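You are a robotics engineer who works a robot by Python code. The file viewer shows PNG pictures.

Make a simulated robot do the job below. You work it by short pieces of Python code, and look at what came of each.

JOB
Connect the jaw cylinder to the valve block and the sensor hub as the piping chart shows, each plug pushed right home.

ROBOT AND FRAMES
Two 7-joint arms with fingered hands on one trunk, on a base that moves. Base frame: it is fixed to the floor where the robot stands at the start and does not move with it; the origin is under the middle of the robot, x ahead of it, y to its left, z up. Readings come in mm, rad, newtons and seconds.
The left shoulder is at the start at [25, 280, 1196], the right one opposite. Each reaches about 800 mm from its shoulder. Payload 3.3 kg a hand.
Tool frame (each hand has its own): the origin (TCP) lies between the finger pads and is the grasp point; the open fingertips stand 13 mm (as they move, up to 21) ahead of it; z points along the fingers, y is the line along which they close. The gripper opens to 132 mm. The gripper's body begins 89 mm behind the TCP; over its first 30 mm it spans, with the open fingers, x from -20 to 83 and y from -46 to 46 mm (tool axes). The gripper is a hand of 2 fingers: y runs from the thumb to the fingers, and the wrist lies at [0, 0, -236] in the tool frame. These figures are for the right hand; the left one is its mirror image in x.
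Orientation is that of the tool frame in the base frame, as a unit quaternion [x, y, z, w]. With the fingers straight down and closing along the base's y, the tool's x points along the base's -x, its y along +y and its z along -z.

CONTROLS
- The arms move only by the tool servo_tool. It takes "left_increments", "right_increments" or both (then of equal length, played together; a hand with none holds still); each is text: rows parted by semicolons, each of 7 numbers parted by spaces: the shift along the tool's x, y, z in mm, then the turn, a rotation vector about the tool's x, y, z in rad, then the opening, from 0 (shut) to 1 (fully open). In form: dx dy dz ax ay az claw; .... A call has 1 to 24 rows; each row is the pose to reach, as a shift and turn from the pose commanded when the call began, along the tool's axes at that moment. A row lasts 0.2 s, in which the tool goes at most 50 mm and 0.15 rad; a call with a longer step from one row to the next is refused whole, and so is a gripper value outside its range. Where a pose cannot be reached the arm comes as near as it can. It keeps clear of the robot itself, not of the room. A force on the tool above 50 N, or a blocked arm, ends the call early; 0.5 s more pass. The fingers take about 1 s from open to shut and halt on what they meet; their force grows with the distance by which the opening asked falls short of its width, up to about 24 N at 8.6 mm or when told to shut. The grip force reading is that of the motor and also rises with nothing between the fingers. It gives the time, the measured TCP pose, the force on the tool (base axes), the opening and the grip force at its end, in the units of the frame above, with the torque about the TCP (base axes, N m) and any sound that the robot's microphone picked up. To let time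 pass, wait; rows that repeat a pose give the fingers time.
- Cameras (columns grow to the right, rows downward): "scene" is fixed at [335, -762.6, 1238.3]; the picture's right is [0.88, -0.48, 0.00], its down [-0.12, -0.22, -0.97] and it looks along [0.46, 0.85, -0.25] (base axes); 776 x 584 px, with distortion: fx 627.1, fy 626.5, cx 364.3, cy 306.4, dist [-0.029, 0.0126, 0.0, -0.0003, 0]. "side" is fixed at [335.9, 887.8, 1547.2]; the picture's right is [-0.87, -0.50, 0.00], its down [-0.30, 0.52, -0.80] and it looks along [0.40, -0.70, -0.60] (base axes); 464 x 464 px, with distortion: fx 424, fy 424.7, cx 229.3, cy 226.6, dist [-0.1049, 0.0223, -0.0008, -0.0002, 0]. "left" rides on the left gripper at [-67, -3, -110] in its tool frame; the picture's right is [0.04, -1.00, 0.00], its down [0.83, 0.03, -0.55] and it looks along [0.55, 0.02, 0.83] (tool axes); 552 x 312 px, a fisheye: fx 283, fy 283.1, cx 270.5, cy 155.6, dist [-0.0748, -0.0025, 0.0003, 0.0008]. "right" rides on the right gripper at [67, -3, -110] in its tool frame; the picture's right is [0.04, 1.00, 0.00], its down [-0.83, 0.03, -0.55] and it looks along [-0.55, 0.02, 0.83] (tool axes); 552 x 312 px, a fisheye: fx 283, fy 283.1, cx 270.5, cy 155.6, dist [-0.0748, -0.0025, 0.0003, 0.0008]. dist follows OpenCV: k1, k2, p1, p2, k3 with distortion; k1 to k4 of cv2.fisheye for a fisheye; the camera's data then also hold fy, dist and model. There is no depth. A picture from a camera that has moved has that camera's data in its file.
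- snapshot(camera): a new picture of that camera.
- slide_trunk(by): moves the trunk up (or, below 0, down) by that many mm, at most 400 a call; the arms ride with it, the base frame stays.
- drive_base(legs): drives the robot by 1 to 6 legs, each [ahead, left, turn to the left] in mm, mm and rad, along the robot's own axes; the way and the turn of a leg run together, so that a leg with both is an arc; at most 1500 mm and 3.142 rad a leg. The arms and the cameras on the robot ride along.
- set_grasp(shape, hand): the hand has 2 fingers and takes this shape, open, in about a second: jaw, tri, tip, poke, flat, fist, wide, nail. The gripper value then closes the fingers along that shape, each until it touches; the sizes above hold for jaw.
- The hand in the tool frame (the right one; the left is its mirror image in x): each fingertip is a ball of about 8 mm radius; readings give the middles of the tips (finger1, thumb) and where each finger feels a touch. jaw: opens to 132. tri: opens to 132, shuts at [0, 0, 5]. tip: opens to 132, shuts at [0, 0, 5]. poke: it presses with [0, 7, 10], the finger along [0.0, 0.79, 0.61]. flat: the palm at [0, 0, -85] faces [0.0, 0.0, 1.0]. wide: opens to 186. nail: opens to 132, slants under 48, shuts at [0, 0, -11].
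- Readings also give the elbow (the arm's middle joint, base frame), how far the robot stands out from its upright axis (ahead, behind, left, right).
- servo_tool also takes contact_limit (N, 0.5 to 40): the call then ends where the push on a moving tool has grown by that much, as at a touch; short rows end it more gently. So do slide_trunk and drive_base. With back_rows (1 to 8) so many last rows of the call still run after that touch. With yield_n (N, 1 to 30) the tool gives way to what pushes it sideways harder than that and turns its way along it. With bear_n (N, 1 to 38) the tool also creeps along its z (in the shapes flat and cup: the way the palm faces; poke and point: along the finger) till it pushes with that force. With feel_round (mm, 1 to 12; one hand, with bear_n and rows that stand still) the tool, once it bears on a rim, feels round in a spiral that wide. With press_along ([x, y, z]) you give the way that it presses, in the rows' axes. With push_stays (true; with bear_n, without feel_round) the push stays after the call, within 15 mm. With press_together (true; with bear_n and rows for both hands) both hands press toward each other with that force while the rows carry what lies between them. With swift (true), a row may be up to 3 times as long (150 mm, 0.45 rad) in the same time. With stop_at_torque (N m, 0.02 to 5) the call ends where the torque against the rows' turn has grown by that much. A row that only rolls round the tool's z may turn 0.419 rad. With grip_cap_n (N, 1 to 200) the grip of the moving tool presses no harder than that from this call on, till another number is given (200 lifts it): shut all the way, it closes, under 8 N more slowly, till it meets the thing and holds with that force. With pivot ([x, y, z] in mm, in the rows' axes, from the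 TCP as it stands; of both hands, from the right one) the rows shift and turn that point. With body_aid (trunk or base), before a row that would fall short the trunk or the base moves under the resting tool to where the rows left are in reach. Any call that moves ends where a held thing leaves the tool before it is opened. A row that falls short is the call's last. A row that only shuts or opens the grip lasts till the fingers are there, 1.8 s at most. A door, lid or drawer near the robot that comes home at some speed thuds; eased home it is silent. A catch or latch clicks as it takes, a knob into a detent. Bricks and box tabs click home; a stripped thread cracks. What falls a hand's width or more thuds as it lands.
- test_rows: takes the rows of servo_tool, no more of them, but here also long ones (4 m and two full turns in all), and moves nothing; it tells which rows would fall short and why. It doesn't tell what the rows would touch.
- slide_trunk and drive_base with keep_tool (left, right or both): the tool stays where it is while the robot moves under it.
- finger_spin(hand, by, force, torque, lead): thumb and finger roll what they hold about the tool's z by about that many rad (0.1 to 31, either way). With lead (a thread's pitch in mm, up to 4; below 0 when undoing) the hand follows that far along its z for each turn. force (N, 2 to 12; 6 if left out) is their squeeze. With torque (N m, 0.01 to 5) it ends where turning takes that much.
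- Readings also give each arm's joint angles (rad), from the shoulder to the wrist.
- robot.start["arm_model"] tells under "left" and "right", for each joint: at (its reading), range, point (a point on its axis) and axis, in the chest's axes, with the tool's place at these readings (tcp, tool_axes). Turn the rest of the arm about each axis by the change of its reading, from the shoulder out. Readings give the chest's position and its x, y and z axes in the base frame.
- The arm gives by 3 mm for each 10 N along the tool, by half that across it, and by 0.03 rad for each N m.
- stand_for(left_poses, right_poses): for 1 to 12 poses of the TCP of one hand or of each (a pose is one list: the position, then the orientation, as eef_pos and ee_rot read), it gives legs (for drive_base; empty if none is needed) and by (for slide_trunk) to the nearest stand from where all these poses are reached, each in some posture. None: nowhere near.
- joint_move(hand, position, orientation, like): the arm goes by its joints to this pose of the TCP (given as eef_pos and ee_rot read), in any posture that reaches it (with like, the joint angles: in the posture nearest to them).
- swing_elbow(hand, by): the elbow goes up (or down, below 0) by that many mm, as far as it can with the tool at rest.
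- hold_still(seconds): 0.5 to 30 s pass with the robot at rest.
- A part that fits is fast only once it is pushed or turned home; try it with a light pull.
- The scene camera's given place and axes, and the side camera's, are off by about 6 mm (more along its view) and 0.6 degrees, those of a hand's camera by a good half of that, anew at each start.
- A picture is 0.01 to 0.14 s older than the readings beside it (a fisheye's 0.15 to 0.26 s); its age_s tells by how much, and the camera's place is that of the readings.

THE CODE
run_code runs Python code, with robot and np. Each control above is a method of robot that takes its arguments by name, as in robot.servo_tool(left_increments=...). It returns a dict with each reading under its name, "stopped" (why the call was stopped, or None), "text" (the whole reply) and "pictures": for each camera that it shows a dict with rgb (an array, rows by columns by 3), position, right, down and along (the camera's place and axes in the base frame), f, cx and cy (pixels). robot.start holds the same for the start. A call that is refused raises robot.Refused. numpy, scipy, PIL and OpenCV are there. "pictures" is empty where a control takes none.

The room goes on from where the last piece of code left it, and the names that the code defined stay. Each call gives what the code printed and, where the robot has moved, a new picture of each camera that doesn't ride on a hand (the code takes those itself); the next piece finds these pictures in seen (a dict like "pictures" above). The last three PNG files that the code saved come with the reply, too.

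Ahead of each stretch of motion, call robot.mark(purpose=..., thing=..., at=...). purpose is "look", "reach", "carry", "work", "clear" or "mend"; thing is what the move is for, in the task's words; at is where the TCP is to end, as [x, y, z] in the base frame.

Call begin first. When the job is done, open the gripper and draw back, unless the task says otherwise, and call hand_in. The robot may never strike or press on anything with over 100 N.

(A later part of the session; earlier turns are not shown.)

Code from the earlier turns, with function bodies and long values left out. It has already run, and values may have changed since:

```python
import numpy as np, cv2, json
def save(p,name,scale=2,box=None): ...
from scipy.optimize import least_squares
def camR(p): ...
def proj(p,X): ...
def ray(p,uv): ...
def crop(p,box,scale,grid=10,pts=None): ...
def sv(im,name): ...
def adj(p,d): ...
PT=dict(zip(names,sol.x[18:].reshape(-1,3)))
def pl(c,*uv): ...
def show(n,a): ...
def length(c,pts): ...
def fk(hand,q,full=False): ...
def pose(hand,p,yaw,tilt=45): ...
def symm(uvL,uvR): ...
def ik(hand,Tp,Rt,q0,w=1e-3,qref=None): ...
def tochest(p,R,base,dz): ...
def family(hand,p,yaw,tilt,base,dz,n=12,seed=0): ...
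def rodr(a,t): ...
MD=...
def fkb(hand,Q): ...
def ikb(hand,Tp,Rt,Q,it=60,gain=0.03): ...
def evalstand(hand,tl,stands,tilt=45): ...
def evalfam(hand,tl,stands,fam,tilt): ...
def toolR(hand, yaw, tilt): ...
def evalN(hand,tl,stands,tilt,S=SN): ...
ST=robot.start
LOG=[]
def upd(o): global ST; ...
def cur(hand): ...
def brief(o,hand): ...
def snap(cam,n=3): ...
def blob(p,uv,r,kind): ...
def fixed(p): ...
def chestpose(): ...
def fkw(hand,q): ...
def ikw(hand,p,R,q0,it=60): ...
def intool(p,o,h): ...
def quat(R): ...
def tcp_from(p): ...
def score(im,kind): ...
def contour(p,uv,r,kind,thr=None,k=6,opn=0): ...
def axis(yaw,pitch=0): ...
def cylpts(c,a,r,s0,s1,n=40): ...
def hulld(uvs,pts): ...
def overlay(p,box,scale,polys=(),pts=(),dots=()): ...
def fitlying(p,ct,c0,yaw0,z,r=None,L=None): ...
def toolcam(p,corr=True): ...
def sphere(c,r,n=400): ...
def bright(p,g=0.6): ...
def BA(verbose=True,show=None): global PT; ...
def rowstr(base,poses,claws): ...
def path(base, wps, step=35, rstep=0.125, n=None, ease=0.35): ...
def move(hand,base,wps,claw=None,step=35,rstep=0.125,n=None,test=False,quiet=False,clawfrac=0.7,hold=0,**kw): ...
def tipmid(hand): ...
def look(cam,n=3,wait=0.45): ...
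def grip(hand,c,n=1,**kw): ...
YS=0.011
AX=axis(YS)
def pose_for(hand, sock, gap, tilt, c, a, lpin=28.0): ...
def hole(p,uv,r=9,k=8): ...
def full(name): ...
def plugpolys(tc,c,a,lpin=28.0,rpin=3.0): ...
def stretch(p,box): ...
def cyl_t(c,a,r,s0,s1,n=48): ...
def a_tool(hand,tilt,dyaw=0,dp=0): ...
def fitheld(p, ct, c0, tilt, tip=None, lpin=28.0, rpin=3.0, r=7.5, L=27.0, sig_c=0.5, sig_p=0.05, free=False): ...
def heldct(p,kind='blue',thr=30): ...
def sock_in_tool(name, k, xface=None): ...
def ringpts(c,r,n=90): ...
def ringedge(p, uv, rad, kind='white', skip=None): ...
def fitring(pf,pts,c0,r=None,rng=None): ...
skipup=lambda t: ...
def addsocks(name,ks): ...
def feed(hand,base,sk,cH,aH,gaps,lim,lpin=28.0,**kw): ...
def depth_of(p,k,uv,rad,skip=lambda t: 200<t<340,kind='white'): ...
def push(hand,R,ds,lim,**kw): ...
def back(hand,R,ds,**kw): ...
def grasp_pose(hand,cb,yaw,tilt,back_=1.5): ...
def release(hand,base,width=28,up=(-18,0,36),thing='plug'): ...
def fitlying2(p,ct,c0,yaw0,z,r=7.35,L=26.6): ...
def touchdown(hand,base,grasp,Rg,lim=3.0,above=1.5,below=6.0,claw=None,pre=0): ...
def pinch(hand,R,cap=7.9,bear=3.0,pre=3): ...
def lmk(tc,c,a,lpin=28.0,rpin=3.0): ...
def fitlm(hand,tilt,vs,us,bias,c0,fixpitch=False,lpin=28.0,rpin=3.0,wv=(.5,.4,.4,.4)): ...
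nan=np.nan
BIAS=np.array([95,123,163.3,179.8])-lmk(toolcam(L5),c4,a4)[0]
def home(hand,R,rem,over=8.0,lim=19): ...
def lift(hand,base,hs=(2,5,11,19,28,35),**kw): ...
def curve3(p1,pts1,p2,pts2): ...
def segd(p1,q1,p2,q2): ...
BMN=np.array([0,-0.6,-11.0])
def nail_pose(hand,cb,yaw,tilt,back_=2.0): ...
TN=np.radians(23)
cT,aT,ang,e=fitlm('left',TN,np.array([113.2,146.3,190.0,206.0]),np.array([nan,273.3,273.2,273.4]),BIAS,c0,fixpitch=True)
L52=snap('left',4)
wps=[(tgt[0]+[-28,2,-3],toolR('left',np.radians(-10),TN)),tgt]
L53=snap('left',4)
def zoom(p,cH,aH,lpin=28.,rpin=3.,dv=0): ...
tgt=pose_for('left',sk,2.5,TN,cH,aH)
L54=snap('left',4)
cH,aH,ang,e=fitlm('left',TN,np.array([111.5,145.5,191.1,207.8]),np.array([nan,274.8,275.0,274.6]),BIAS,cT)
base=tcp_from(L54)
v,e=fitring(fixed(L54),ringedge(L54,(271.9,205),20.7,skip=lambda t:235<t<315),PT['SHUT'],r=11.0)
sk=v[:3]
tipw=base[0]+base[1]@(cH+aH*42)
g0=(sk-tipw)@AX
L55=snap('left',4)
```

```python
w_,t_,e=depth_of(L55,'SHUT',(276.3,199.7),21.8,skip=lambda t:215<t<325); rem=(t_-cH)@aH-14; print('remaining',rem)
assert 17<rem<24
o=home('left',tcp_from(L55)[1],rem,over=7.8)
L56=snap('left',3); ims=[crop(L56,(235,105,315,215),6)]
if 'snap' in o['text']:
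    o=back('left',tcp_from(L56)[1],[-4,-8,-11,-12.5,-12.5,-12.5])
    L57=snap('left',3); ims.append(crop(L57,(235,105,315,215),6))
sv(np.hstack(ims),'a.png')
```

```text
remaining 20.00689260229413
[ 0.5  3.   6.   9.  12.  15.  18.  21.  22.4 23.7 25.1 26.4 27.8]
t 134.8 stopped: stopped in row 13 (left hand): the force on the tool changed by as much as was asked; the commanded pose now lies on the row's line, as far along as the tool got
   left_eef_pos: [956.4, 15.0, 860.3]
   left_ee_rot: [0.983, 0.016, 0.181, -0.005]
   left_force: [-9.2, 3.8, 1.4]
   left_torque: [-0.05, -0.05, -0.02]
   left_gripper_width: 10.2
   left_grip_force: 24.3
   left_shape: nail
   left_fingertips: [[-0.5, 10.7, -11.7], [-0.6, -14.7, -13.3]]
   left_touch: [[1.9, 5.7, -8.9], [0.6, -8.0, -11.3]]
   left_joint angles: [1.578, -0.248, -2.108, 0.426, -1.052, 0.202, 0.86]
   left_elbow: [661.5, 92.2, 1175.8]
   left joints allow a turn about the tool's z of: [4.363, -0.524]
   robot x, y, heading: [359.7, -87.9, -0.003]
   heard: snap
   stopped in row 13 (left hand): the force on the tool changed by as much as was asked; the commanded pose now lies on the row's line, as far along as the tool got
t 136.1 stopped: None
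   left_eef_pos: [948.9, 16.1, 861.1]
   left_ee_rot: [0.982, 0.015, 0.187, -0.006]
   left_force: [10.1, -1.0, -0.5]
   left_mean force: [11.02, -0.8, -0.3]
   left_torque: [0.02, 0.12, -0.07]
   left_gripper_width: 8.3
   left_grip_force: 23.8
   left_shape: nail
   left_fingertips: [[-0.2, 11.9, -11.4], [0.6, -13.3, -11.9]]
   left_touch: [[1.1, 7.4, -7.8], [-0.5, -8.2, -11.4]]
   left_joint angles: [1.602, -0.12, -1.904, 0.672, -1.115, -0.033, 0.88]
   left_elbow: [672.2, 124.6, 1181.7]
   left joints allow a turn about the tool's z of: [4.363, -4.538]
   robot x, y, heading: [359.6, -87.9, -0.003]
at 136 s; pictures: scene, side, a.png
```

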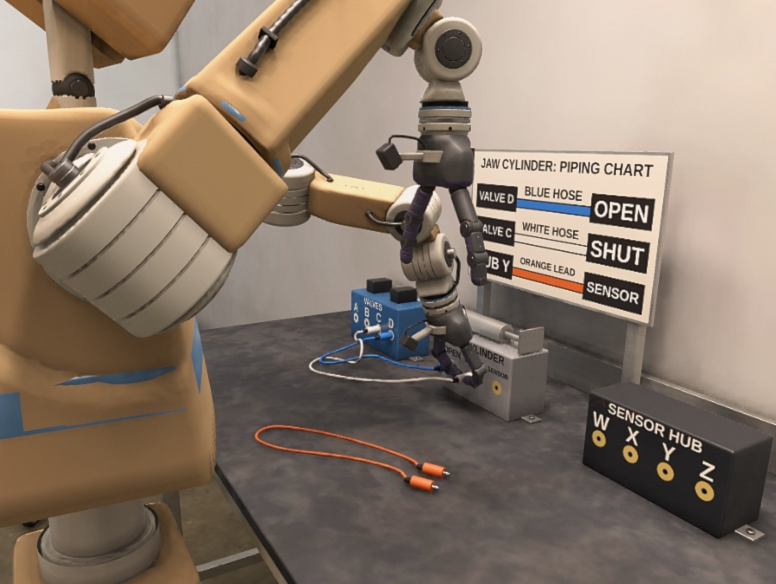

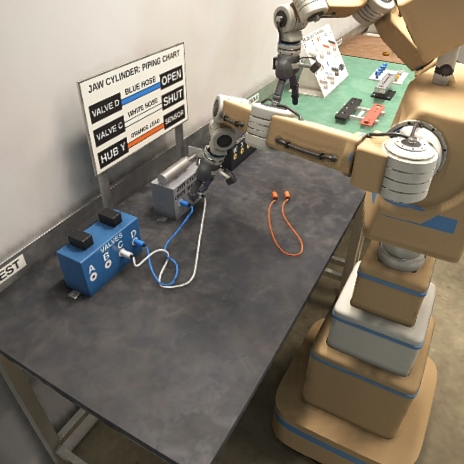

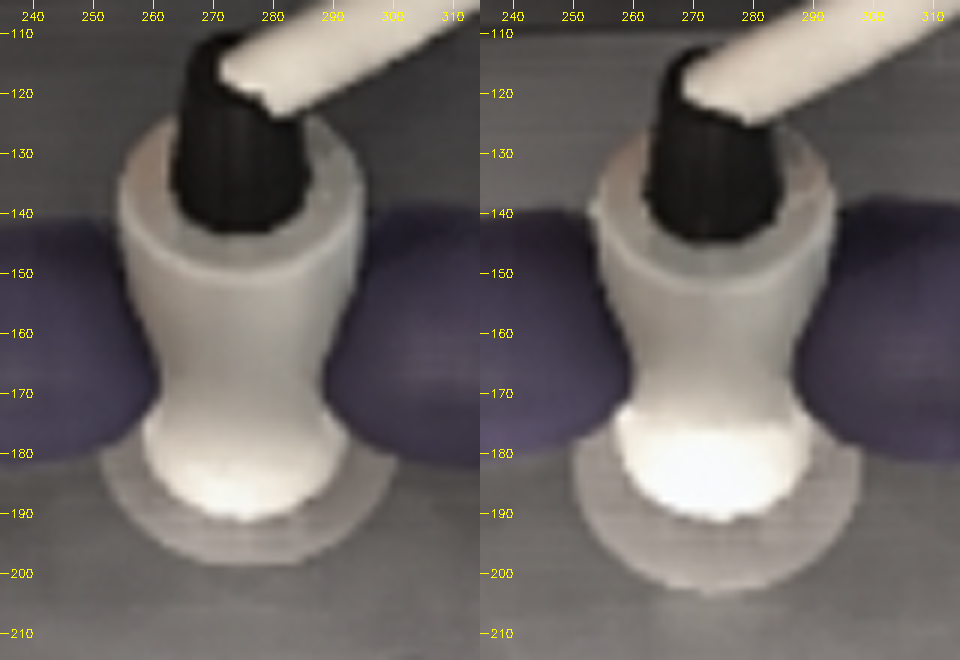

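```python
robot.mark(purpose='mend',thing='white hose plug into SHUT',at=[956.,15.,860.])
o=push('left',tcp_from(L57)[1],[3,6,9,11,12.5,14,15.2,16.4,17.5,17.5,17.5],30)
L58=snap('left',3); print(tcp_from(L58)[0])
sv(np.hstack([crop(p,(235,105,315,215),6) for p in (L56,L58)]),'a.png')
```

```text
t 138.5 stopped: None
   left_eef_pos: [957.9, 15.0, 859.3]
   left_ee_rot: [0.983, 0.014, 0.182, -0.005]
   left_force: [-25.3, 5.4, 1.1]
   left_mean force: [-24.89, 5.43, 1.39]
   left_torque: [-0.03, -0.2, -0.02]
   left_gripper_width: 11.1
   left_grip_force: 24.7
   left_shape: nail
   left_fingertips: [[0.3, 10.7, -12.9], [-0.5, -13.8, -12.8]]
   left_touch: [[1.5, 4.5, -9.8], [1.0, -9.3, -11.4]]
   left_joint angles: [1.578, -0.29, -2.241, 0.377, -1.009, 0.319, 0.918]
   left_elbow: [654.1, 84.2, 1171.1]
   left joints allow a turn about the tool's z of: [4.189, 0.0]
   robot x, y, heading: [359.5, -87.9, -0.003]
[956.07321863  13.23366997 859.13839768]
at 139 s; pictures: scene, side, a.png
```

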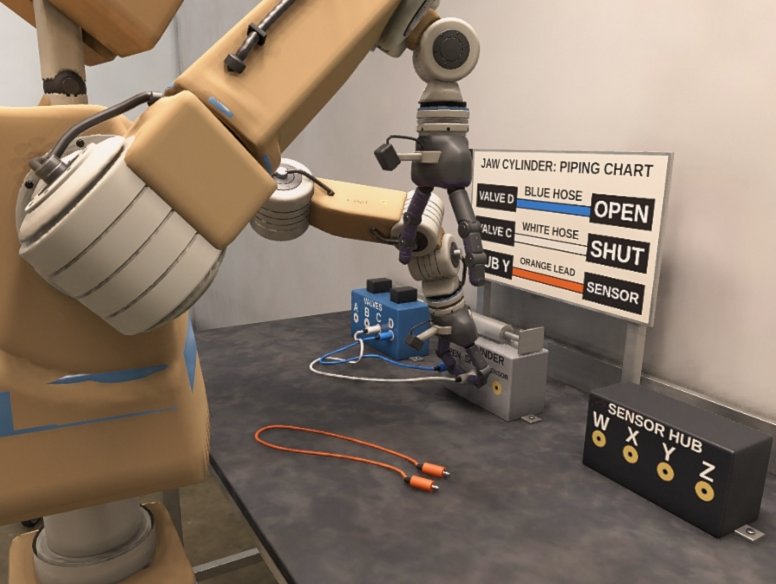

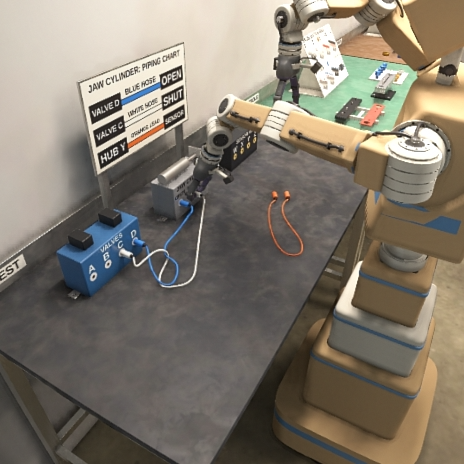

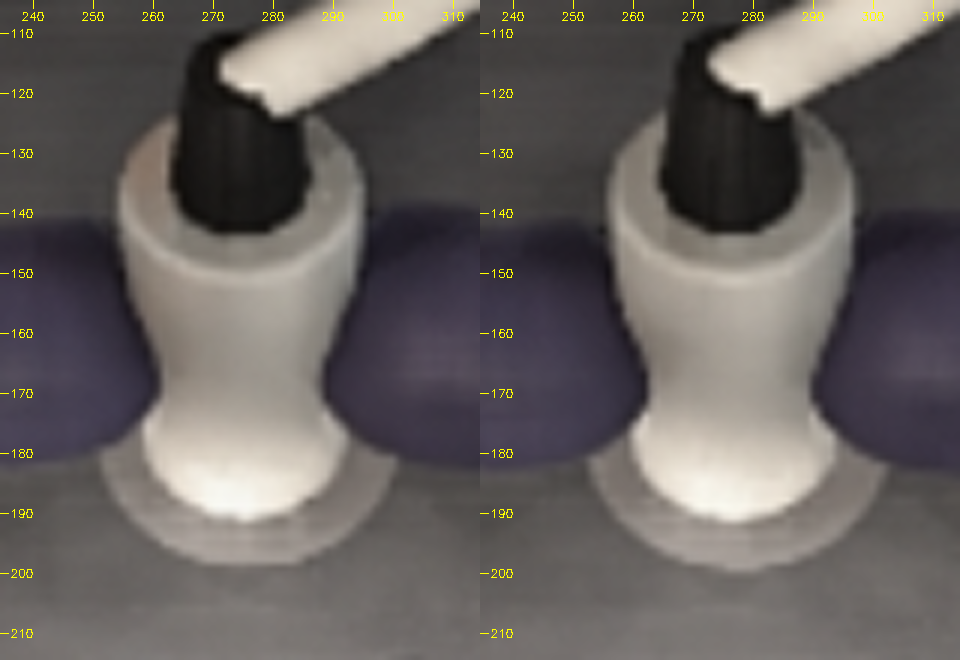

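```python
L58=snap('left',8)
def edges(p,u0,v0,v1):
    w=p['rgb'].astype(float).mean(2); out=[]
    prof=w[v0:v1,int(u0)-2:int(u0)+3].mean(1); return np.round(prof).astype(int).tolist()
for n,p,u in (('snap',L56,275),('pulled',L57,274),('now',L58,277)): print(n,edges(p,u,187,206))
def ringfit2(p,uv,rad,skip):
    pts=ringedge(p,uv,rad,skip=skip); tc=toolcam(p); T,R=tcp_from(p)
    v,e=fitring(fixed(p),pts,PT['SHUT'],r=11.0); return (R.T@(v[:3]-T)).round(2),len(pts),round(e,2)
def bodyfront(p):
    w=p['rgb'].astype(np.float32).mean(2); out=[]
    for u in range(266,286):
        col=cv2.resize(w[180:200,u:u+1],(1,200),interpolation=cv2.INTER_CUBIC)[:,0]; a=col[:60].max(); b=np.median(col[135:160]); i=60+np.argmax(col[60:]<(a+b)/2); out.append(180+(i+.5)/10-.5)
    c=np.polyfit(np.arange(266,286),out,2); return round(np.polyval(c,-c[1]/2/c[0]),2)
def ringfront(p):
    w=p['rgb'].astype(np.float32).mean(2); out=[]
    for u in range(264,289):
        col=cv2.resize(w[190:210,u:u+1],(1,200),interpolation=cv2.INTER_CUBIC)[:,0]; g=np.gradient(cv2.GaussianBlur(col[:,None],(1,0),5)[:,0]) if False else np.gradient(np.convolve(col,np.ones(11)/11,'same')); i=45+np.argmin(g[45:170]); out.append(190+(i+.5)/10-.5)
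    c=np.polyfit(np.arange(264,289),out,2); return round(np.polyval(c,-c[1]/2/c[0]),2)
for n,p in (('snap',L56),('pulled',L57),('now',L58)): a,b=bodyfront(p),ringfront(p); print(n,a,b,round(b-a,2),tcp_from(p)[0].round(1))
sv(np.hstack([crop(p,(225,160,325,260),7) for p in (L56,L58)]),'a.png')
```

```text
snap [242, 244, 244, 227, 194, 152, 153, 161, 155, 159, 161, 154, 119, 110, 107, 108, 111, 116, 120]
pulled [250, 250, 249, 235, 203, 144, 140, 147, 144, 150, 154, 157, 162, 164, 169, 176, 164, 148, 136]
now [244, 245, 247, 240, 216, 159, 157, 164, 158, 162, 163, 163, 157, 128, 110, 111, 112, 115, 121]
snap 191.0 198.8 7.8 [955.   13.8 860.2]
pulled 191.03 203.21 12.18 [947.6  15.9 861.5]
now 191.27 199.43 8.16 [956.1  13.2 859.1]
at 139 s; pictures: a.png
```

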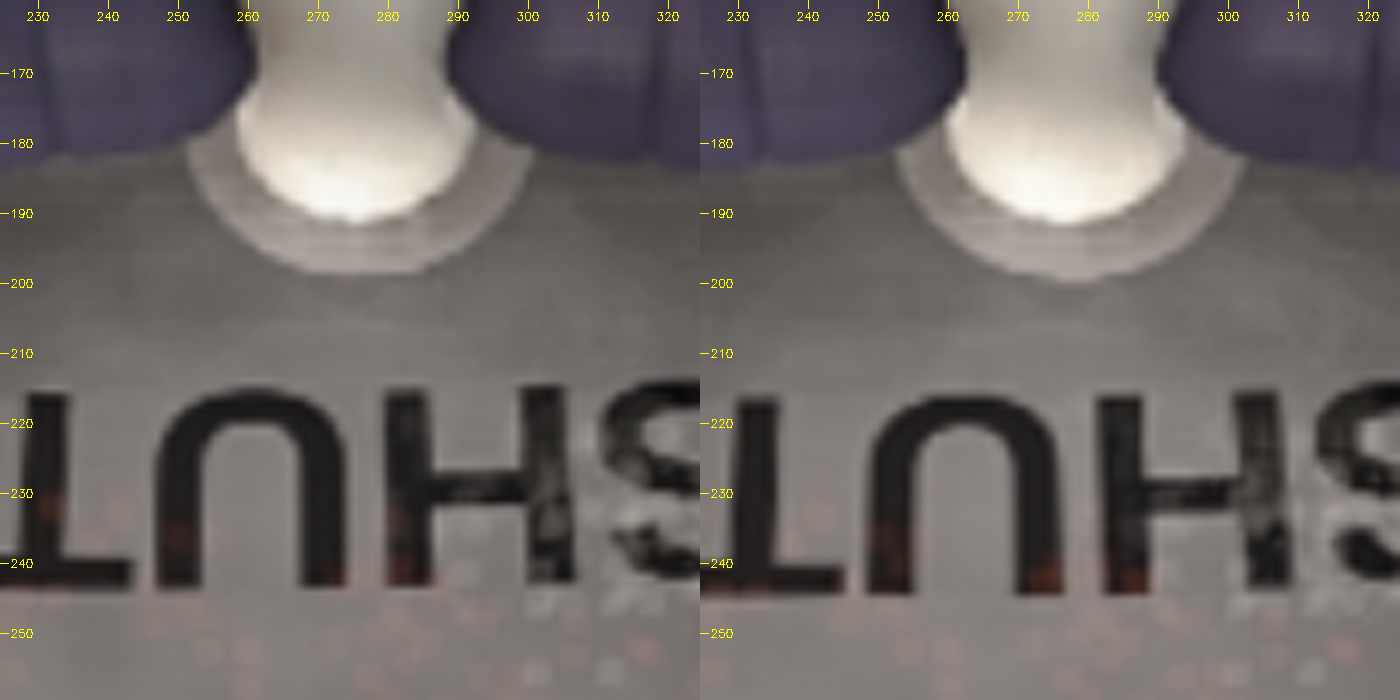

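```python
from scipy.ndimage import map_coordinates, gaussian_filter
def register(pa,pb,k='SHUT',boxes=None):
    fa=fixed(pa); ga=gaussian_filter(pa['rgb'].astype(float).mean(2),0.9); gb=gaussian_filter(pb['rgb'].astype(float).mean(2),0.9)
    X=[];I=[];G=[]
    for j,(x0,y0,x1,y1) in enumerate(boxes):
        for v_ in range(y0,y1,1):
            for u_ in range(x0,x1,2):
                o_,d_=ray(fa,(u_,v_)); X.append(o_+d_*((PT[k]-o_)@AX)/(d_@AX)); I.append(ga[v_,u_]); G.append(j)
    X=np.array(X);I=np.array(I);G=np.array(G)
    def f(d):
        uv=proj(adj(fa,d),X); b=map_coordinates(gb,[uv[:,1],uv[:,0]],order=3,mode='nearest'); out=[]
        for j in range(len(boxes)):
            m=G==j; A=np.c_[b[m],np.ones(m.sum())]; out.append(A@np.linalg.lstsq(A,I[m],rcond=None)[0]-I[m])
        return np.concatenate(out)
    s=least_squares(f,np.zeros(6),x_scale=[1,1,1,.005,.005,.005],diff_step=None,loss='soft_l1',f_scale=4)
    return fa,adj(fa,s.x),np.median(abs(s.fun))
save(L56,'a.png',2)
fa,fb,e=register(L56,L58,boxes=[(185,208,365,300),(250,194,302,208),(8,190,40,250),(515,165,548,235)])
print('camera moved',(fb['position']-fa['position']).round(2),e)
tc=toolcam(L56)
def w(fc,pt): 
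    cc=camR(tc)@(pt-tc['position']); return fc['position']+camR(fc).T@cc
ca,aa,_,_=fitlm('left',TN,np.array([110.2,143.4,191.0,nan]),np.array([nan,274.5,274.9,nan]),BIAS,cH)
cb_,ab,_,_=fitlm('left',TN,np.array([110.0,143.4,191.27,nan]),np.array([nan,276.3,277.0,nan]),BIAS,cH)
print('plug front then',w(fa,ca+aa*14).round(2),'now',w(fb,cb_+ab*14).round(2))
```

```text
camera moved [ 0.92 -1.   -0.61] 1.4238462691060363
plug front then [965.02  14.93 871.59] now [965.94  15.17 871.06]
at 139 s; pictures: a.png
```

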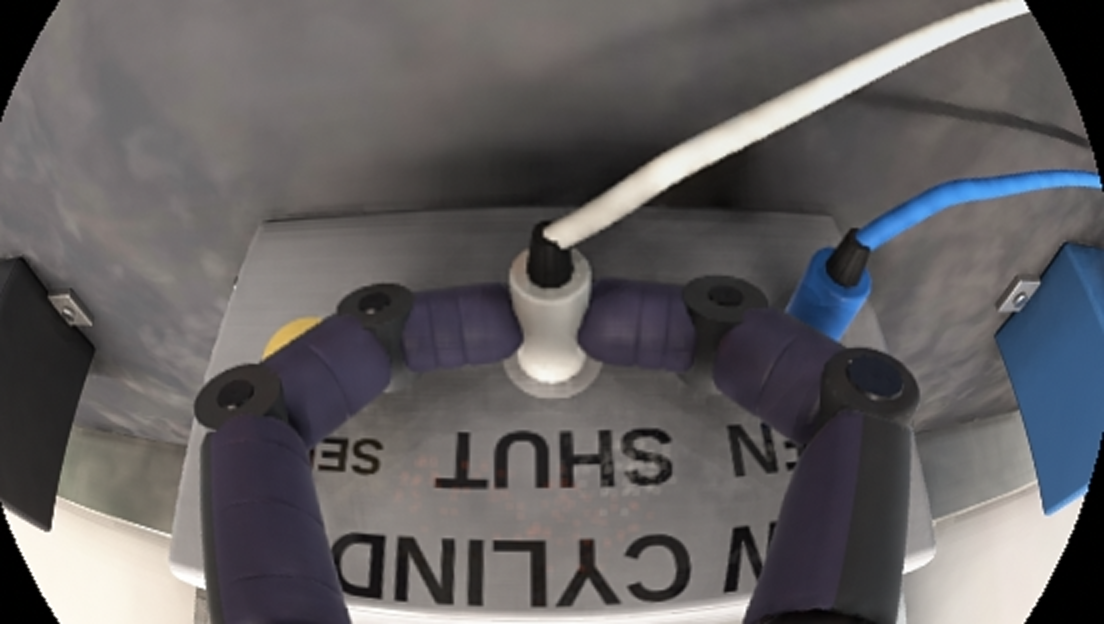

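```python
robot.mark(purpose='work',thing='white hose plug in SHUT',at=[955.,15.,860.])
R=tcp_from(L58)[1]; F0=ST['left_mean force'][0]
o=back('left',R,[-3,-5.5,-5.5,-5.5]); F1=ST['left_mean force'][0]
k=5.5/(F1-F0); d=float(np.clip((4.5-F1)*k,0,6)); print('mm/N',k,'more',d)
if d>0.5: o=back('left',R,[-d/2,-d,-d,-d])
L59=snap('left',4); a,b=bodyfront(L59),ringfront(L59); print(a,b,b-a)
sv(np.hstack([crop(p,(235,105,315,215),6) for p in (L58,L59)]),'a.png')
```

```text
t 139.4 stopped: None
   left_eef_pos: [957.7, 15.4, 860.1]
   left_ee_rot: [0.983, 0.015, 0.185, -0.005]
   left_force: [-8.2, 2.0, 2.4]
   left_mean force: [-9.57, 2.25, 2.72]
   left_torque: [-0.01, -0.07, 0.0]
   left_gripper_width: 10.5
   left_grip_force: 23.5
   left_shape: nail
   left_fingertips: [[0.2, 10.8, -12.0], [-0.5, -13.8, -12.8]]
   left_touch: [[2.4, 5.9, -8.6], [1.0, -9.0, -10.4]]
   left_joint angles: [1.602, -0.223, -2.122, 0.506, -1.035, 0.187, 0.913]
   left_elbow: [665.7, 102.1, 1179.8]
   left joints allow a turn about the tool's z of: [4.363, -0.698]
   robot x, y, heading: [359.8, -87.9, -0.003]
mm/N 0.35900783289817234 more 5.051240208877285
t 140.3 stopped: None
   left_eef_pos: [954.7, 14.9, 861.5]
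   left_ee_rot: [0.982, 0.015, 0.186, -0.006]
   left_force: [5.6, 1.3, -0.3]
   left_mean force: [4.07, 2.05, -0.03]
   left_torque: [-0.03, 0.06, -0.01]
   left_gripper_width: 8.9
   left_grip_force: 24.3
   left_shape: nail
   left_fingertips: [[0.0, 11.1, -11.4], [0.3, -13.8, -12.2]]
   left_touch: [[1.6, 6.2, -9.0], [0.1, -9.0, -11.4]]
   left_joint angles: [1.62, -0.183, -2.075, 0.597, -1.045, 0.126, 0.935]
   left_elbow: [663.6, 113.1, 1187.3]
   left joints allow a turn about the tool's z of: [4.363, -4.363]
   robot x, y, heading: [359.7, -87.9, -0.003]
190.51 198.69 8.180000000000007
at 140 s; pictures: scene, side, a.png
```

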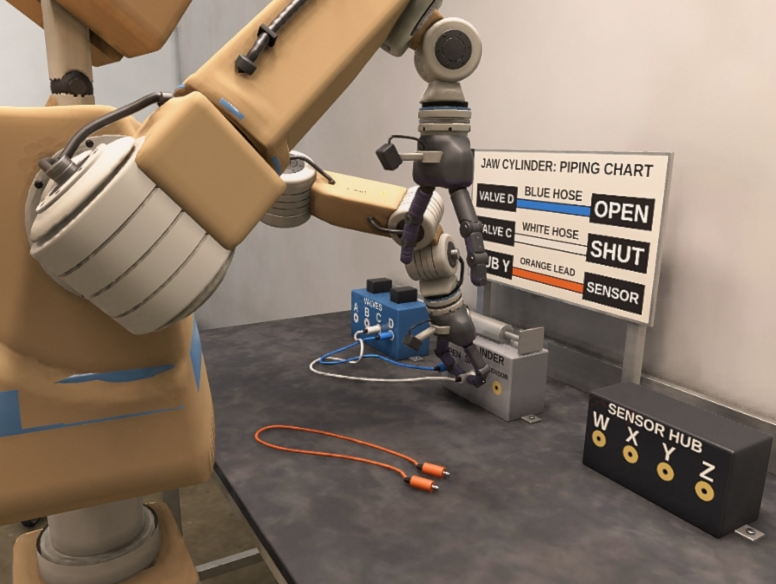

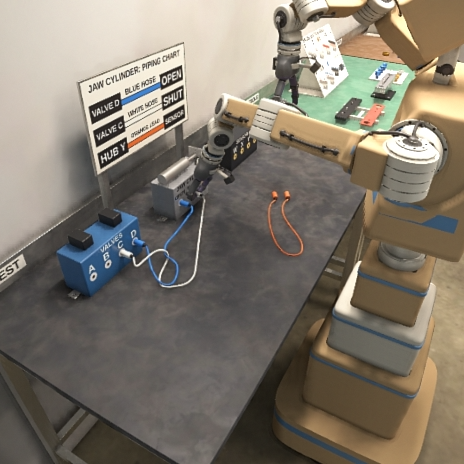

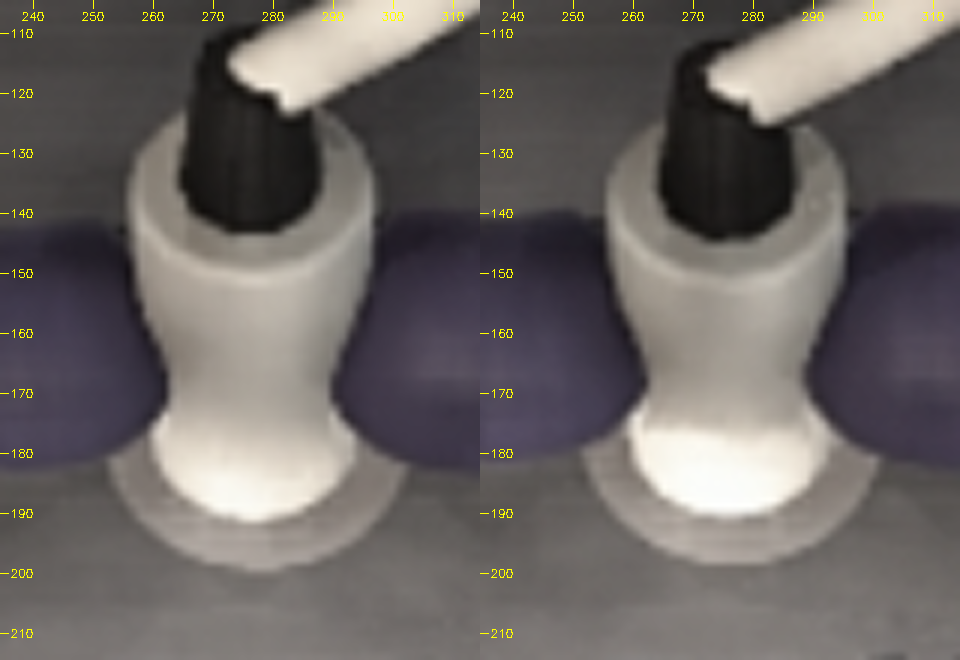

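```python
print(cur('left'),cur('right'))
print(PT)
```

```text
(array([954.7,  14.9, 861.5]), array([[ 0.93030092,  0.03171798,  0.36542328],
       [ 0.02725032, -0.99947757,  0.01737823],
       [ 0.36578358, -0.00620909, -0.93067923]])) (array([ 763. , -158.5, 1108.3]), array([[-0.999998,  0.      , -0.002   ],
       [ 0.      ,  1.      ,  0.      ],
       [ 0.002   ,  0.      , -0.999998]]))
{'A': array([962.71275137, 429.89534895, 870.77846794]), 'B': array([963.04069197, 380.18830035, 870.72993402]), 'C': array([963.43774301, 330.47839091, 870.71978459]), 'Dv': array([963.90046269, 280.75456365, 870.70991151]), 'OPEN': array([965.1354137 ,  75.22297219, 870.68673984]), 'SHUT': array([965.7600192 ,  15.15157279, 870.70219617]), 'SENSOR': array([966.38845302, -44.9174266 , 870.71739992]), 'W': array([ 968.45895236, -249.53190565,  870.69155861]), 'X': array([ 968.95240545, -299.47076257,  870.67929568]), 'Y': array([ 969.4353633 , -349.39853837,  870.66912688]), 'Z': array([ 969.91977071, -399.33451551,  870.66582956]), 'w1': array([732.9755588 ,  69.92017515, 829.66965866]), 'w2': array([771.41517944,  65.16760818, 829.36847496]), 'o1': array([ 739.35257423, -174.17501136,  829.46591308]), 'o2': array([ 771.84951444, -153.18708746,  829.51040445]), 'b1': array([717.2008177 , 572.84447765, 829.50795215]), 'b2': array([745.64738144, 545.70640859, 829.3519226 ])}
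at 140 s; pictures: none, as the robot has not moved
```

```python
T,R=tcp_from(L59); print(T,cur('left')[0])
base=release('left',(T-AX*1.5,R),width=22,up=(-16,0,46),thing='white plug in SHUT')
L60=snap('left'); save(L60,'a.png',2.2)
```

```text
[953.81743942  13.03397528 860.00663702] [954.7  14.9 861.5]
t 144.1 stopped: None
   left_eef_pos: [936.3, 16.3, 906.3]
   left_ee_rot: [0.982, 0.016, 0.186, -0.006]
   left_force: [-0.3, 0.4, -0.5]
   left_torque: [0.0, -0.05, 0.03]
   left_gripper_width: 21.6
   left_grip_force: 0.0
   left_shape: nail
   left_fingertips: [[0.1, 19.3, -11.3], [-0.3, -19.8, -11.2]]
   left_joint angles: [1.738, -0.063, -1.944, 0.888, -1.161, 0.024, 1.031]
   left_elbow: [673.5, 146.0, 1223.5]
   left joints allow a turn about the tool's z of: [4.363, -4.712]
   robot x, y, heading: [359.6, -87.9, -0.003]
at 144 s; pictures: scene, side, a.png
```

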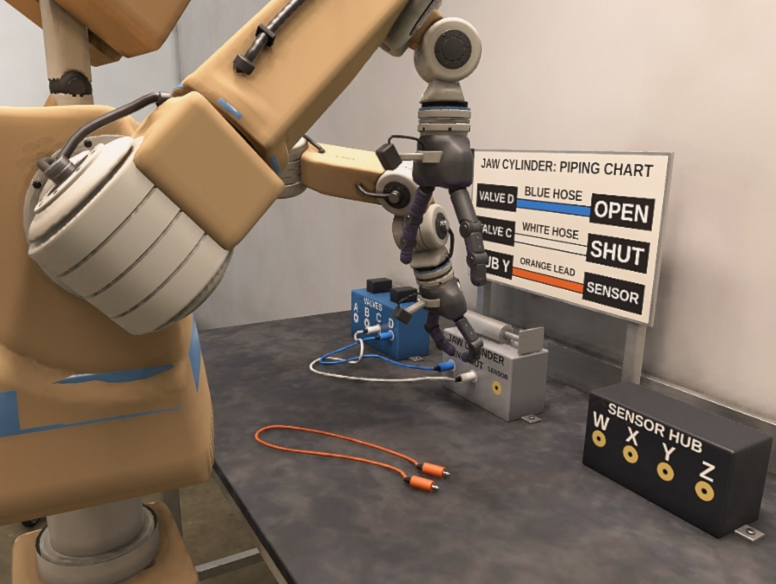

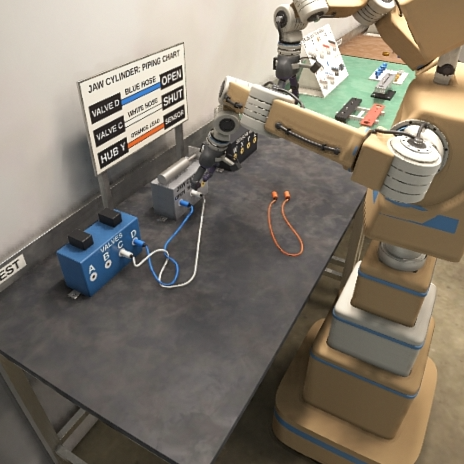

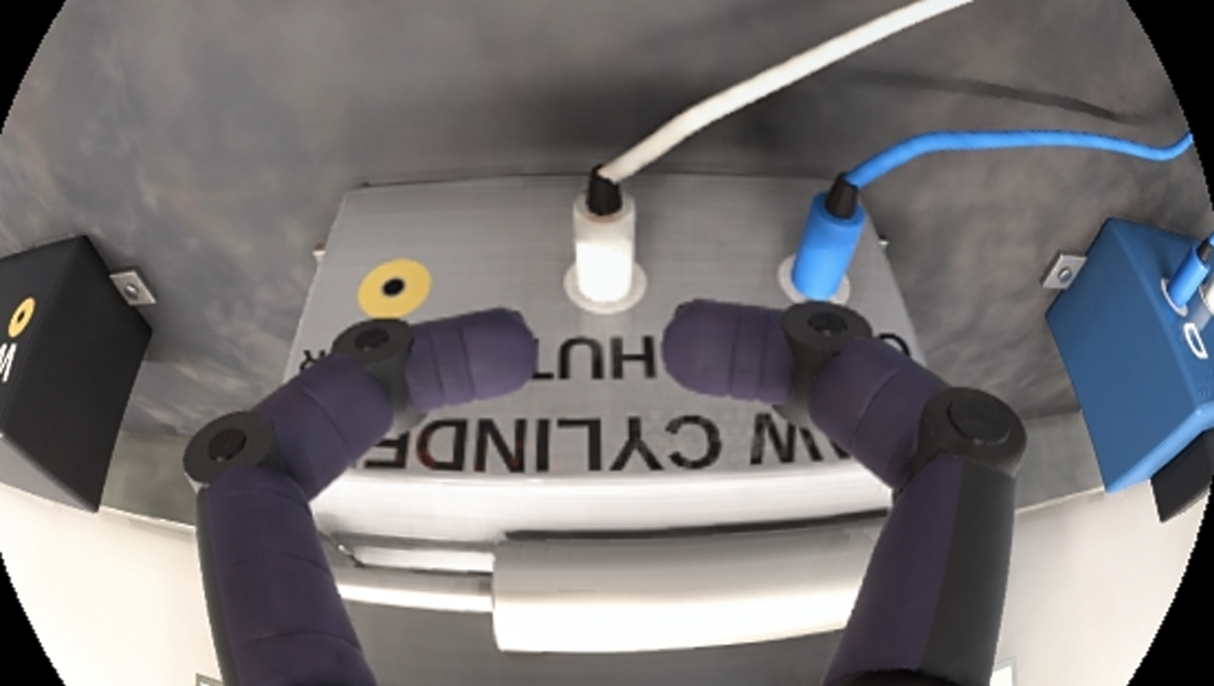

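```python
L60=snap('left',5); pf=fixed(L60)
polys=[]
for k in ['SHUT','OPEN']:
    polys.append(proj(pf,ringpts(PT[k],11)))
    polys.append(proj(pf,cylpts(PT[k]-AX*14,AX,7.5,-14,14)))
sv(np.vstack([overlay(L60,(240,60,410,155),7,polys),crop(L60,(240,60,410,155),7)]),'a.png')
S60=snap('scene',5); sv(crop(S60,(420,340,520,410),11),'b.png')
```

```text
at 144 s; pictures: a.png, b.png
```

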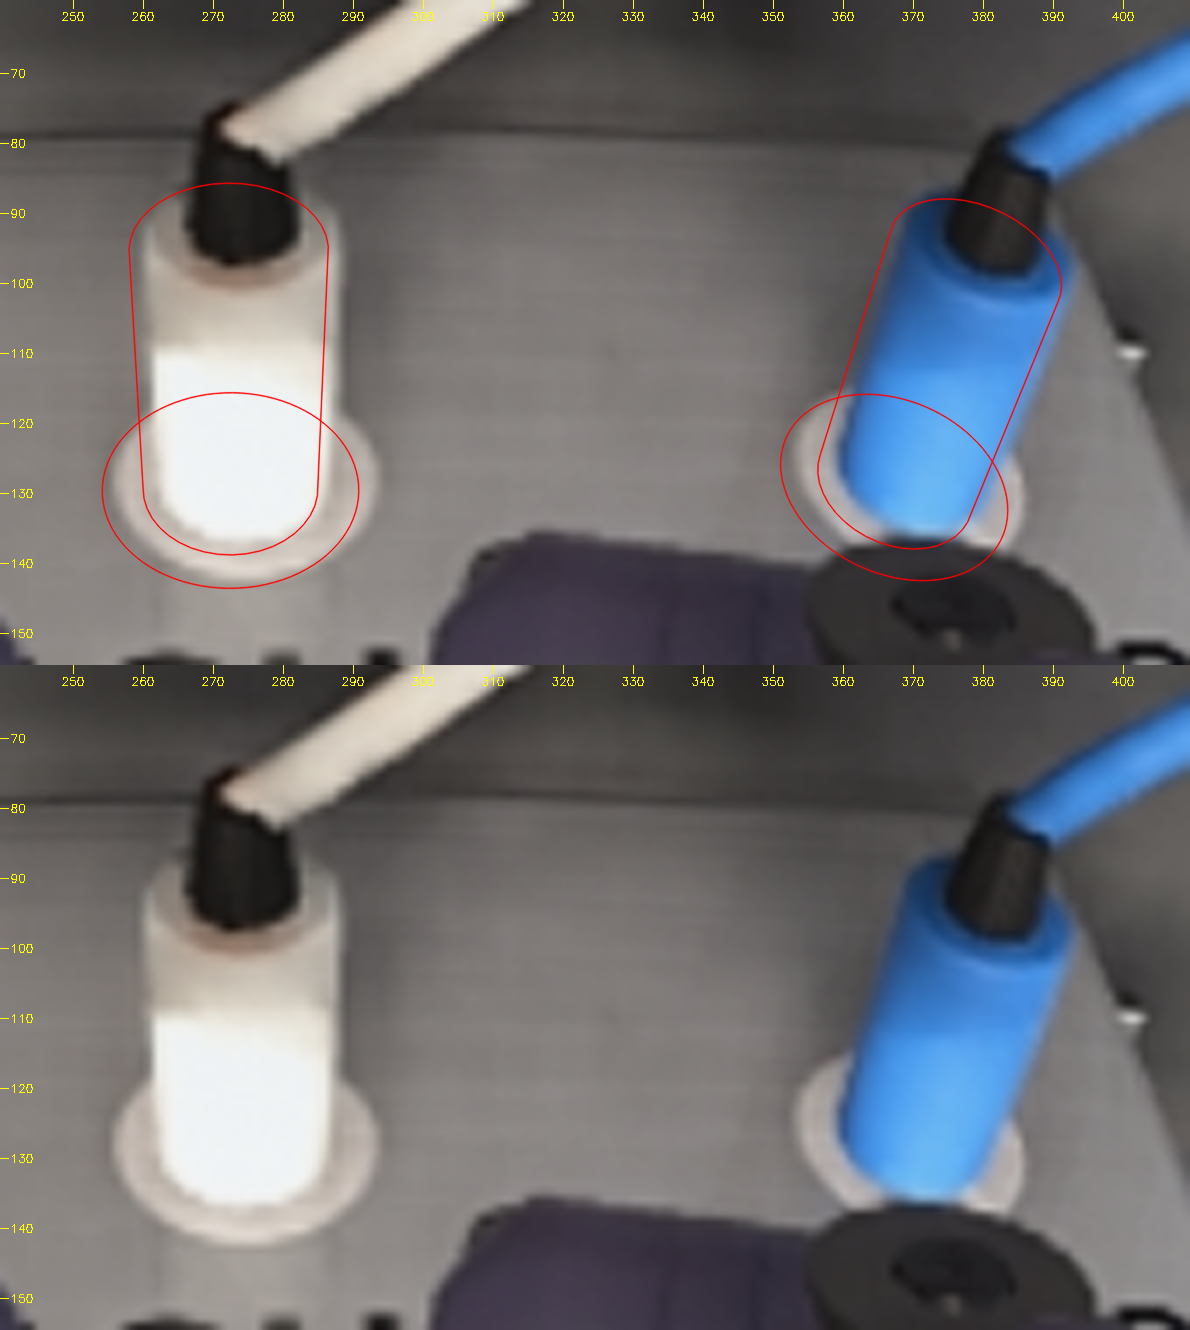

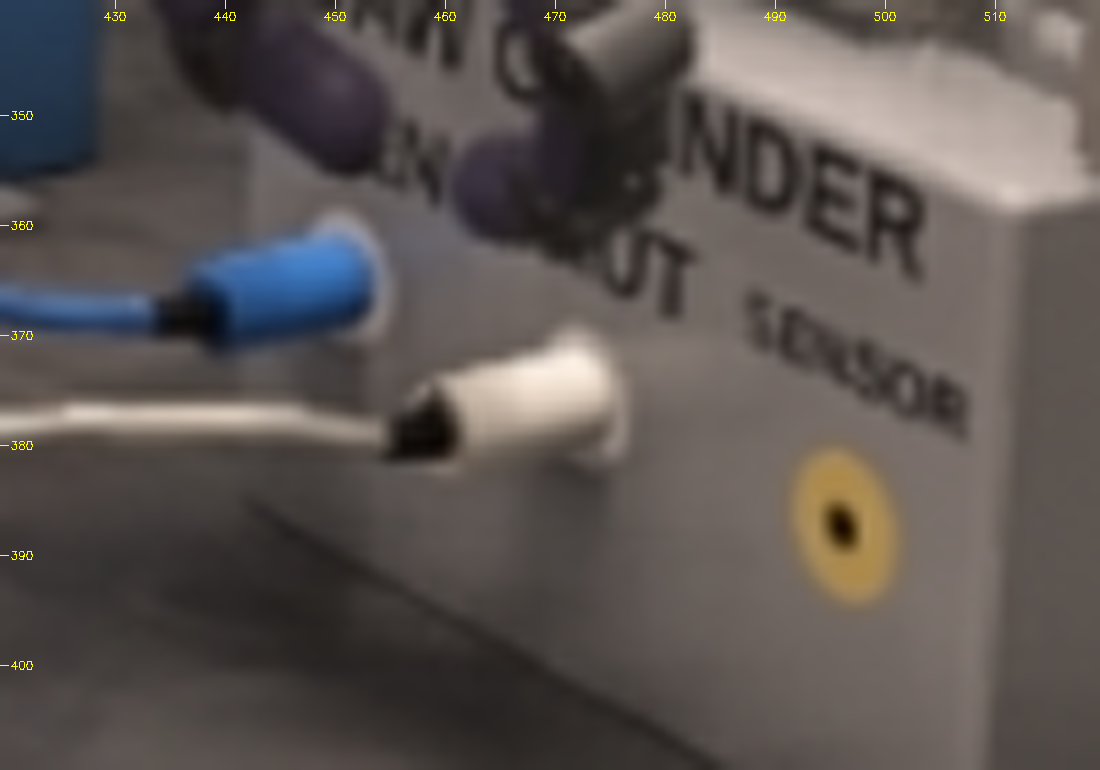

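```python
for h in ['left','right']:
    am=robot.start['arm_model'][h]
    print(h,[j['range'] for j in am['joints']] if isinstance(am,dict) and 'joints' in am else am)
print(chestpose())
seenw=set()
for o in LOG:
    if o.get('left_shape')=='nail':
        k=round(o['left_gripper_width'])
        if k not in seenw: seenw.add(k); print(o['left_gripper_width'],o['left_fingertips'])
print(L60.keys())
```

```text
left {'at': [2.71503, 0.10105, -2.54783, 1.26851, -1.46608, 1.24198, -2.51676], 'range': [[-1.15192, 2.96706], [-0.40143, 2.56563], [-2.56563, 2.56563], [0.03491, 2.51327], [-1.46608, 1.46608], [-2.00713, 2.00713], [-3.00197, 3.00197]], 'point': [[15.5, 213.3, 1.0], [15.5, 279.3, 1.1], [51.2, 288.1, 80.4], [156.5, 292.7, 257.1], [332.3, 200.9, 282.9], [372.2, 255.2, 261.4], [374.0, 255.3, 206.4]], 'axis': [[0.0, -1.0, -0.0007], [-0.9119, -0.0003, 0.4103], [-0.4082, -0.1002, -0.9074], [0.4759, 0.8249, -0.3052], [-0.1578, -0.2613, -0.9523], [-0.8107, 0.5848, -0.0261], [-0.0327, -0.0008, 0.9995]], 'slides': [False, False, False, False, False, False, False], 'tcp': [379.9, 255.4, 25.2], 'tool_axes': [[-0.9995, -0.0002, -0.0327], [-0.0002, 1.0, 0.0008], [0.0327, 0.0008, -0.9995]]}
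right {'at': [2.35113, -0.13456, -1.982, 1.15262, -1.46311, 0.88052, 1.17286], 'range': [[-1.15192, 2.96706], [-0.40143, 2.56563], [-2.56563, 2.56563], [0.03491, 2.51327], [-1.46608, 1.46608], [-2.00713, 2.00713], [-3.00197, 3.00197]], 'point': [[15.6, -215.1, 0.7], [15.6, -281.1, 0.7], [76.8, -269.4, 61.8], [225.4, -216.5, 194.0], [333.0, -48.3, 205.9], [384.8, -69.4, 162.4], [386.6, -69.4, 107.5]], 'axis': [[0.0, -1.0, -0.0007], [0.7062, 0.0005, -0.708], [0.7016, 0.1336, 0.6999], [-0.6853, 0.3956, 0.6114], [0.5619, -0.2469, 0.7895], [0.387, 0.922, 0.013], [0.0323, 0.0005, -0.9995]], 'slides': [False, False, False, False, False, False, False], 'tcp': [392.4, -69.3, -73.8], 'tool_axes': [[-0.9995, -0.0004, -0.0323], [-0.0004, 1.0, 0.0005], [0.0323, 0.0005, -0.9995]]}
(array([ 370.3,  -89.5, 1191.9]), array([[ 9.995e-01,  1.400e-03,  3.050e-02],
       [-1.400e-03,  1.000e+00,  2.000e-04],
       [-3.050e-02, -3.000e-04,  9.995e-01]]))
122.7 [[-0.2, 70.3, 7.0], [0.0, -67.0, 8.2]]
31.3 [[0.7, 22.8, -10.6], [0.1, -24.0, -11.4]]
34.5 [[-0.4, 26.0, -10.6], [0.1, -25.7, -11.0]]
12.6 [[-0.2, 12.1, -11.2], [-0.5, -16.2, -10.7]]
11.5 [[-0.2, 12.1, -11.2], [0.4, -15.9, -12.2]]
25.6 [[-0.3, 19.5, -10.6], [0.6, -20.8, -10.6]]
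13.8 [[-0.1, 13.1, -11.7], [0.3, -15.0, -12.1]]
11.2 [[-0.2, 11.3, -11.7], [0.4, -14.0, -11.7]]
10.3 [[0.4, 11.7, -10.5], [0.4, -14.0, -11.7]]
8.3 [[-0.2, 11.9, -11.4], [0.6, -13.3, -11.9]]
8.9 [[0.0, 11.1, -11.4], [0.3, -13.8, -12.2]]
21.6 [[0.1, 19.3, -11.3], [-0.3, -19.8, -11.2]]
dict_keys(['position', 'right', 'down', 'along', 'f', 'cx', 'cy', 'fy', 'dist', 'model', 'age_s', 'rgb', 'cam', 'spread'])
at 144 s; pictures: none, as the robot has not moved
```

```python
c,Rc=chestpose()
def margin(hand,p,R,dxy=(0,0),q0=None,N=24):
    lo,hi=MD[hand][5]; rng=np.random.default_rng(0)
    Q0=rng.uniform(lo,hi,(N,7)) if q0 is None else np.array([q0],float)
    Tp=np.tile(Rc.T@(np.array(p)-c-[dxy[0],dxy[1],0]),(len(Q0),1)); Rt=np.tile(Rc.T@R,(len(Q0),1,1))
    Q,e,P=ikb(hand,Tp,Rt,Q0,it=80)
    m=np.minimum(Q-lo,hi-Q).min(1)-10*(e>1)
    i=np.argmax(m); return round(m[i],2),Q[i].round(2)
def sockpose(hand,k,tilt,gap=0):
    R=toolR(hand,YS,tilt); return PT[k]-AX*(14+2+gap)-R@BMN,R
ql=np.array(ST['left_joint angles']); qr=np.array(ST['right_joint angles'])
for t in (23,28):
    t_=np.radians(t)
    print('tilt',t,'left now: SENSOR',margin('left',*sockpose('left','SENSOR',t_,-8),q0=ql),' grasp o2',margin('left',*nail_pose('left',PT['o2'],np.radians(-55),t_),q0=ql),margin('left',*nail_pose('left',PT['o2'],np.radians(-55),t_)))
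t_=np.radians(23)
for dy in (0,100,150,200,250):
    print('dy',dy)
    for nm,ps in [('o1',nail_pose('right',PT['o1'],np.radians(-55),t_)),('o2',nail_pose('right',PT['o2']+[16,11,0],np.radians(-45),t_)),('Y',sockpose('right','Y',t_,-8)),('S',sockpose('right','SENSOR',t_,-8))]:
        print('   ',nm,margin('right',*ps,dxy=(0,dy),q0=qr),margin('right',*ps,dxy=(0,dy)))
```

```text
tilt 23 left now: SENSOR (np.float64(-10.0), array([ 1.58, -0.4 , -2.57,  0.34, -0.62,  0.7 ,  1.47]))  grasp o2 (np.float64(0.3), array([ 1.49, -0.1 , -1.82,  1.34, -0.96, -0.23,  0.44])) (np.float64(0.3), array([ 1.49, -0.1 , -1.81,  1.34, -0.96, -0.23,  0.43]))
tilt 28 left now: SENSOR (np.float64(-10.0), array([ 1.57, -0.4 , -2.38,  0.41, -0.89,  0.27,  1.13]))  grasp o2 (np.float64(0.38), array([ 1.44, -0.02, -1.79,  1.44, -0.89, -0.35,  0.4 ])) (np.float64(0.38), array([ 1.43, -0.02, -1.78,  1.44, -0.9 , -0.35,  0.39]))
dy 0
    o1 (np.float64(0.05), array([ 1.71, -0.36, -2.16,  1.38, -1.33,  0.05,  2.68])) (np.float64(0.05), array([ 1.71, -0.36, -2.16,  1.38, -1.33,  0.05,  2.68]))
    o2 (np.float64(-10.0), array([ 1.62, -0.4 , -2.13,  1.03, -1.35, -0.  ,  2.27])) (np.float64(0.07), array([ 0.68, -0.19, -0.91,  1.34, -0.01, -1.94,  0.07]))
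    Y (np.float64(0.5), array([ 1.63,  0.31, -1.95,  0.94, -0.97, -0.01,  0.69])) (np.float64(0.51), array([ 0.95,  0.11, -0.07,  0.96, -0.93, -1.41, -0.65]))
    S (np.float64(-10.0), array([ 1.74, -0.37, -2.57,  0.5 , -0.04,  0.81,  2.13])) (np.float64(-10.0), array([ 1.69, -0.37, -2.57,  0.43, -0.11,  0.83,  2.07]))
dy 100
    o1 (np.float64(0.22), array([ 1.78, -0.05, -2.23,  1.76, -1.25, -0.1 ,  2.74])) (np.float64(0.22), array([ 1.78, -0.05, -2.23,  1.76, -1.25, -0.1 ,  2.74]))
    o2 (np.float64(0.24), array([ 1.74, -0.1 , -2.21,  1.52, -1.22, -0.1 ,  2.4 ])) (np.float64(0.24), array([ 1.74, -0.1 , -2.21,  1.52, -1.22, -0.1 ,  2.4 ]))
    Y (np.float64(0.53), array([ 1.62,  0.5 , -1.94,  0.89, -0.93,  0.06,  0.46])) (np.float64(0.6), array([ 0.93,  0.22,  0.14,  0.93, -0.87, -1.4 , -0.96]))
    S (np.float64(-10.0), array([ 1.57, -0.4 , -2.57,  0.35, -0.72,  0.62,  1.31])) (np.float64(0.15), array([ 1.14, -0.25, -0.49,  0.57, -0.49, -1.27, -0.58]))
dy 150
    o1 (np.float64(0.23), array([ 1.79,  0.1 , -2.26,  1.87, -1.23, -0.18,  2.69])) (np.float64(0.23), array([ 1.79,  0.1 , -2.26,  1.87, -1.23, -0.18,  2.69]))
    o2 (np.float64(0.27), array([ 1.76,  0.06, -2.23,  1.65, -1.2 , -0.17,  2.37])) (np.float64(0.27), array([ 1.76,  0.06, -2.23,  1.65, -1.2 , -0.17,  2.37]))
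    Y (np.float64(0.55), array([ 1.6 ,  0.55, -1.95,  0.78, -0.91,  0.15,  0.33])) (np.float64(0.62), array([ 0.97,  0.31,  0.18,  0.82, -0.84, -1.34, -1.07]))
    S (np.float64(0.2), array([ 1.6 , -0.2 , -2.13,  0.53, -0.99,  0.17,  0.89])) (np.float64(0.28), array([ 1.08, -0.12, -0.43,  0.73, -0.74, -1.31, -0.44]))
dy 200
    o1 (np.float64(0.24), array([ 1.8 ,  0.28, -2.28,  1.94, -1.23, -0.26,  2.59])) (np.float64(0.24), array([ 1.8 ,  0.28, -2.28,  1.94, -1.23, -0.26,  2.59]))
    o2 (np.float64(0.28), array([ 1.76,  0.23, -2.23,  1.75, -1.19, -0.25,  2.29])) (np.float64(0.28), array([ 1.76,  0.23, -2.23,  1.75, -1.19, -0.25,  2.29]))
    Y (np.float64(0.52), array([ 1.59,  0.54, -2.04,  0.57, -0.87,  0.33,  0.23])) (np.float64(0.68), array([ 1.  ,  0.36,  0.26,  0.72, -0.65, -1.33, -1.37]))
    S (np.float64(0.42), array([ 1.62,  0.02, -1.98,  0.77, -1.01,  0.01,  0.82])) (np.float64(0.42), array([ 1.61,  0.02, -1.97,  0.76, -1.02,  0.  ,  0.81]))
dy 250
    o1 (np.float64(0.23), array([ 1.79,  0.47, -2.29,  1.98, -1.23, -0.34,  2.45])) (np.float64(0.23), array([ 1.79,  0.47, -2.29,  1.98, -1.23, -0.34,  2.45]))
    o2 (np.float64(0.28), array([ 1.76,  0.4 , -2.23,  1.8 , -1.19, -0.32,  2.17])) (np.float64(0.28), array([ 1.76,  0.4 , -2.23,  1.8 , -1.19, -0.32,  2.17]))
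    Y (np.float64(0.13), array([ 1.55,  0.48, -2.44,  0.34, -0.6 ,  0.7 ,  0.42])) (np.float64(0.57), array([ 1.08,  0.31,  0.42,  0.61,  0.09, -1.32, -2.19]))
    S (np.float64(0.48), array([ 1.63,  0.18, -1.96,  0.9 , -0.99, -0.02,  0.78])) (np.float64(0.48), array([ 1.64,  0.18, -1.98,  0.91, -0.98, -0.01,  0.79]))
at 144 s; pictures: none, as the robot has not moved
```

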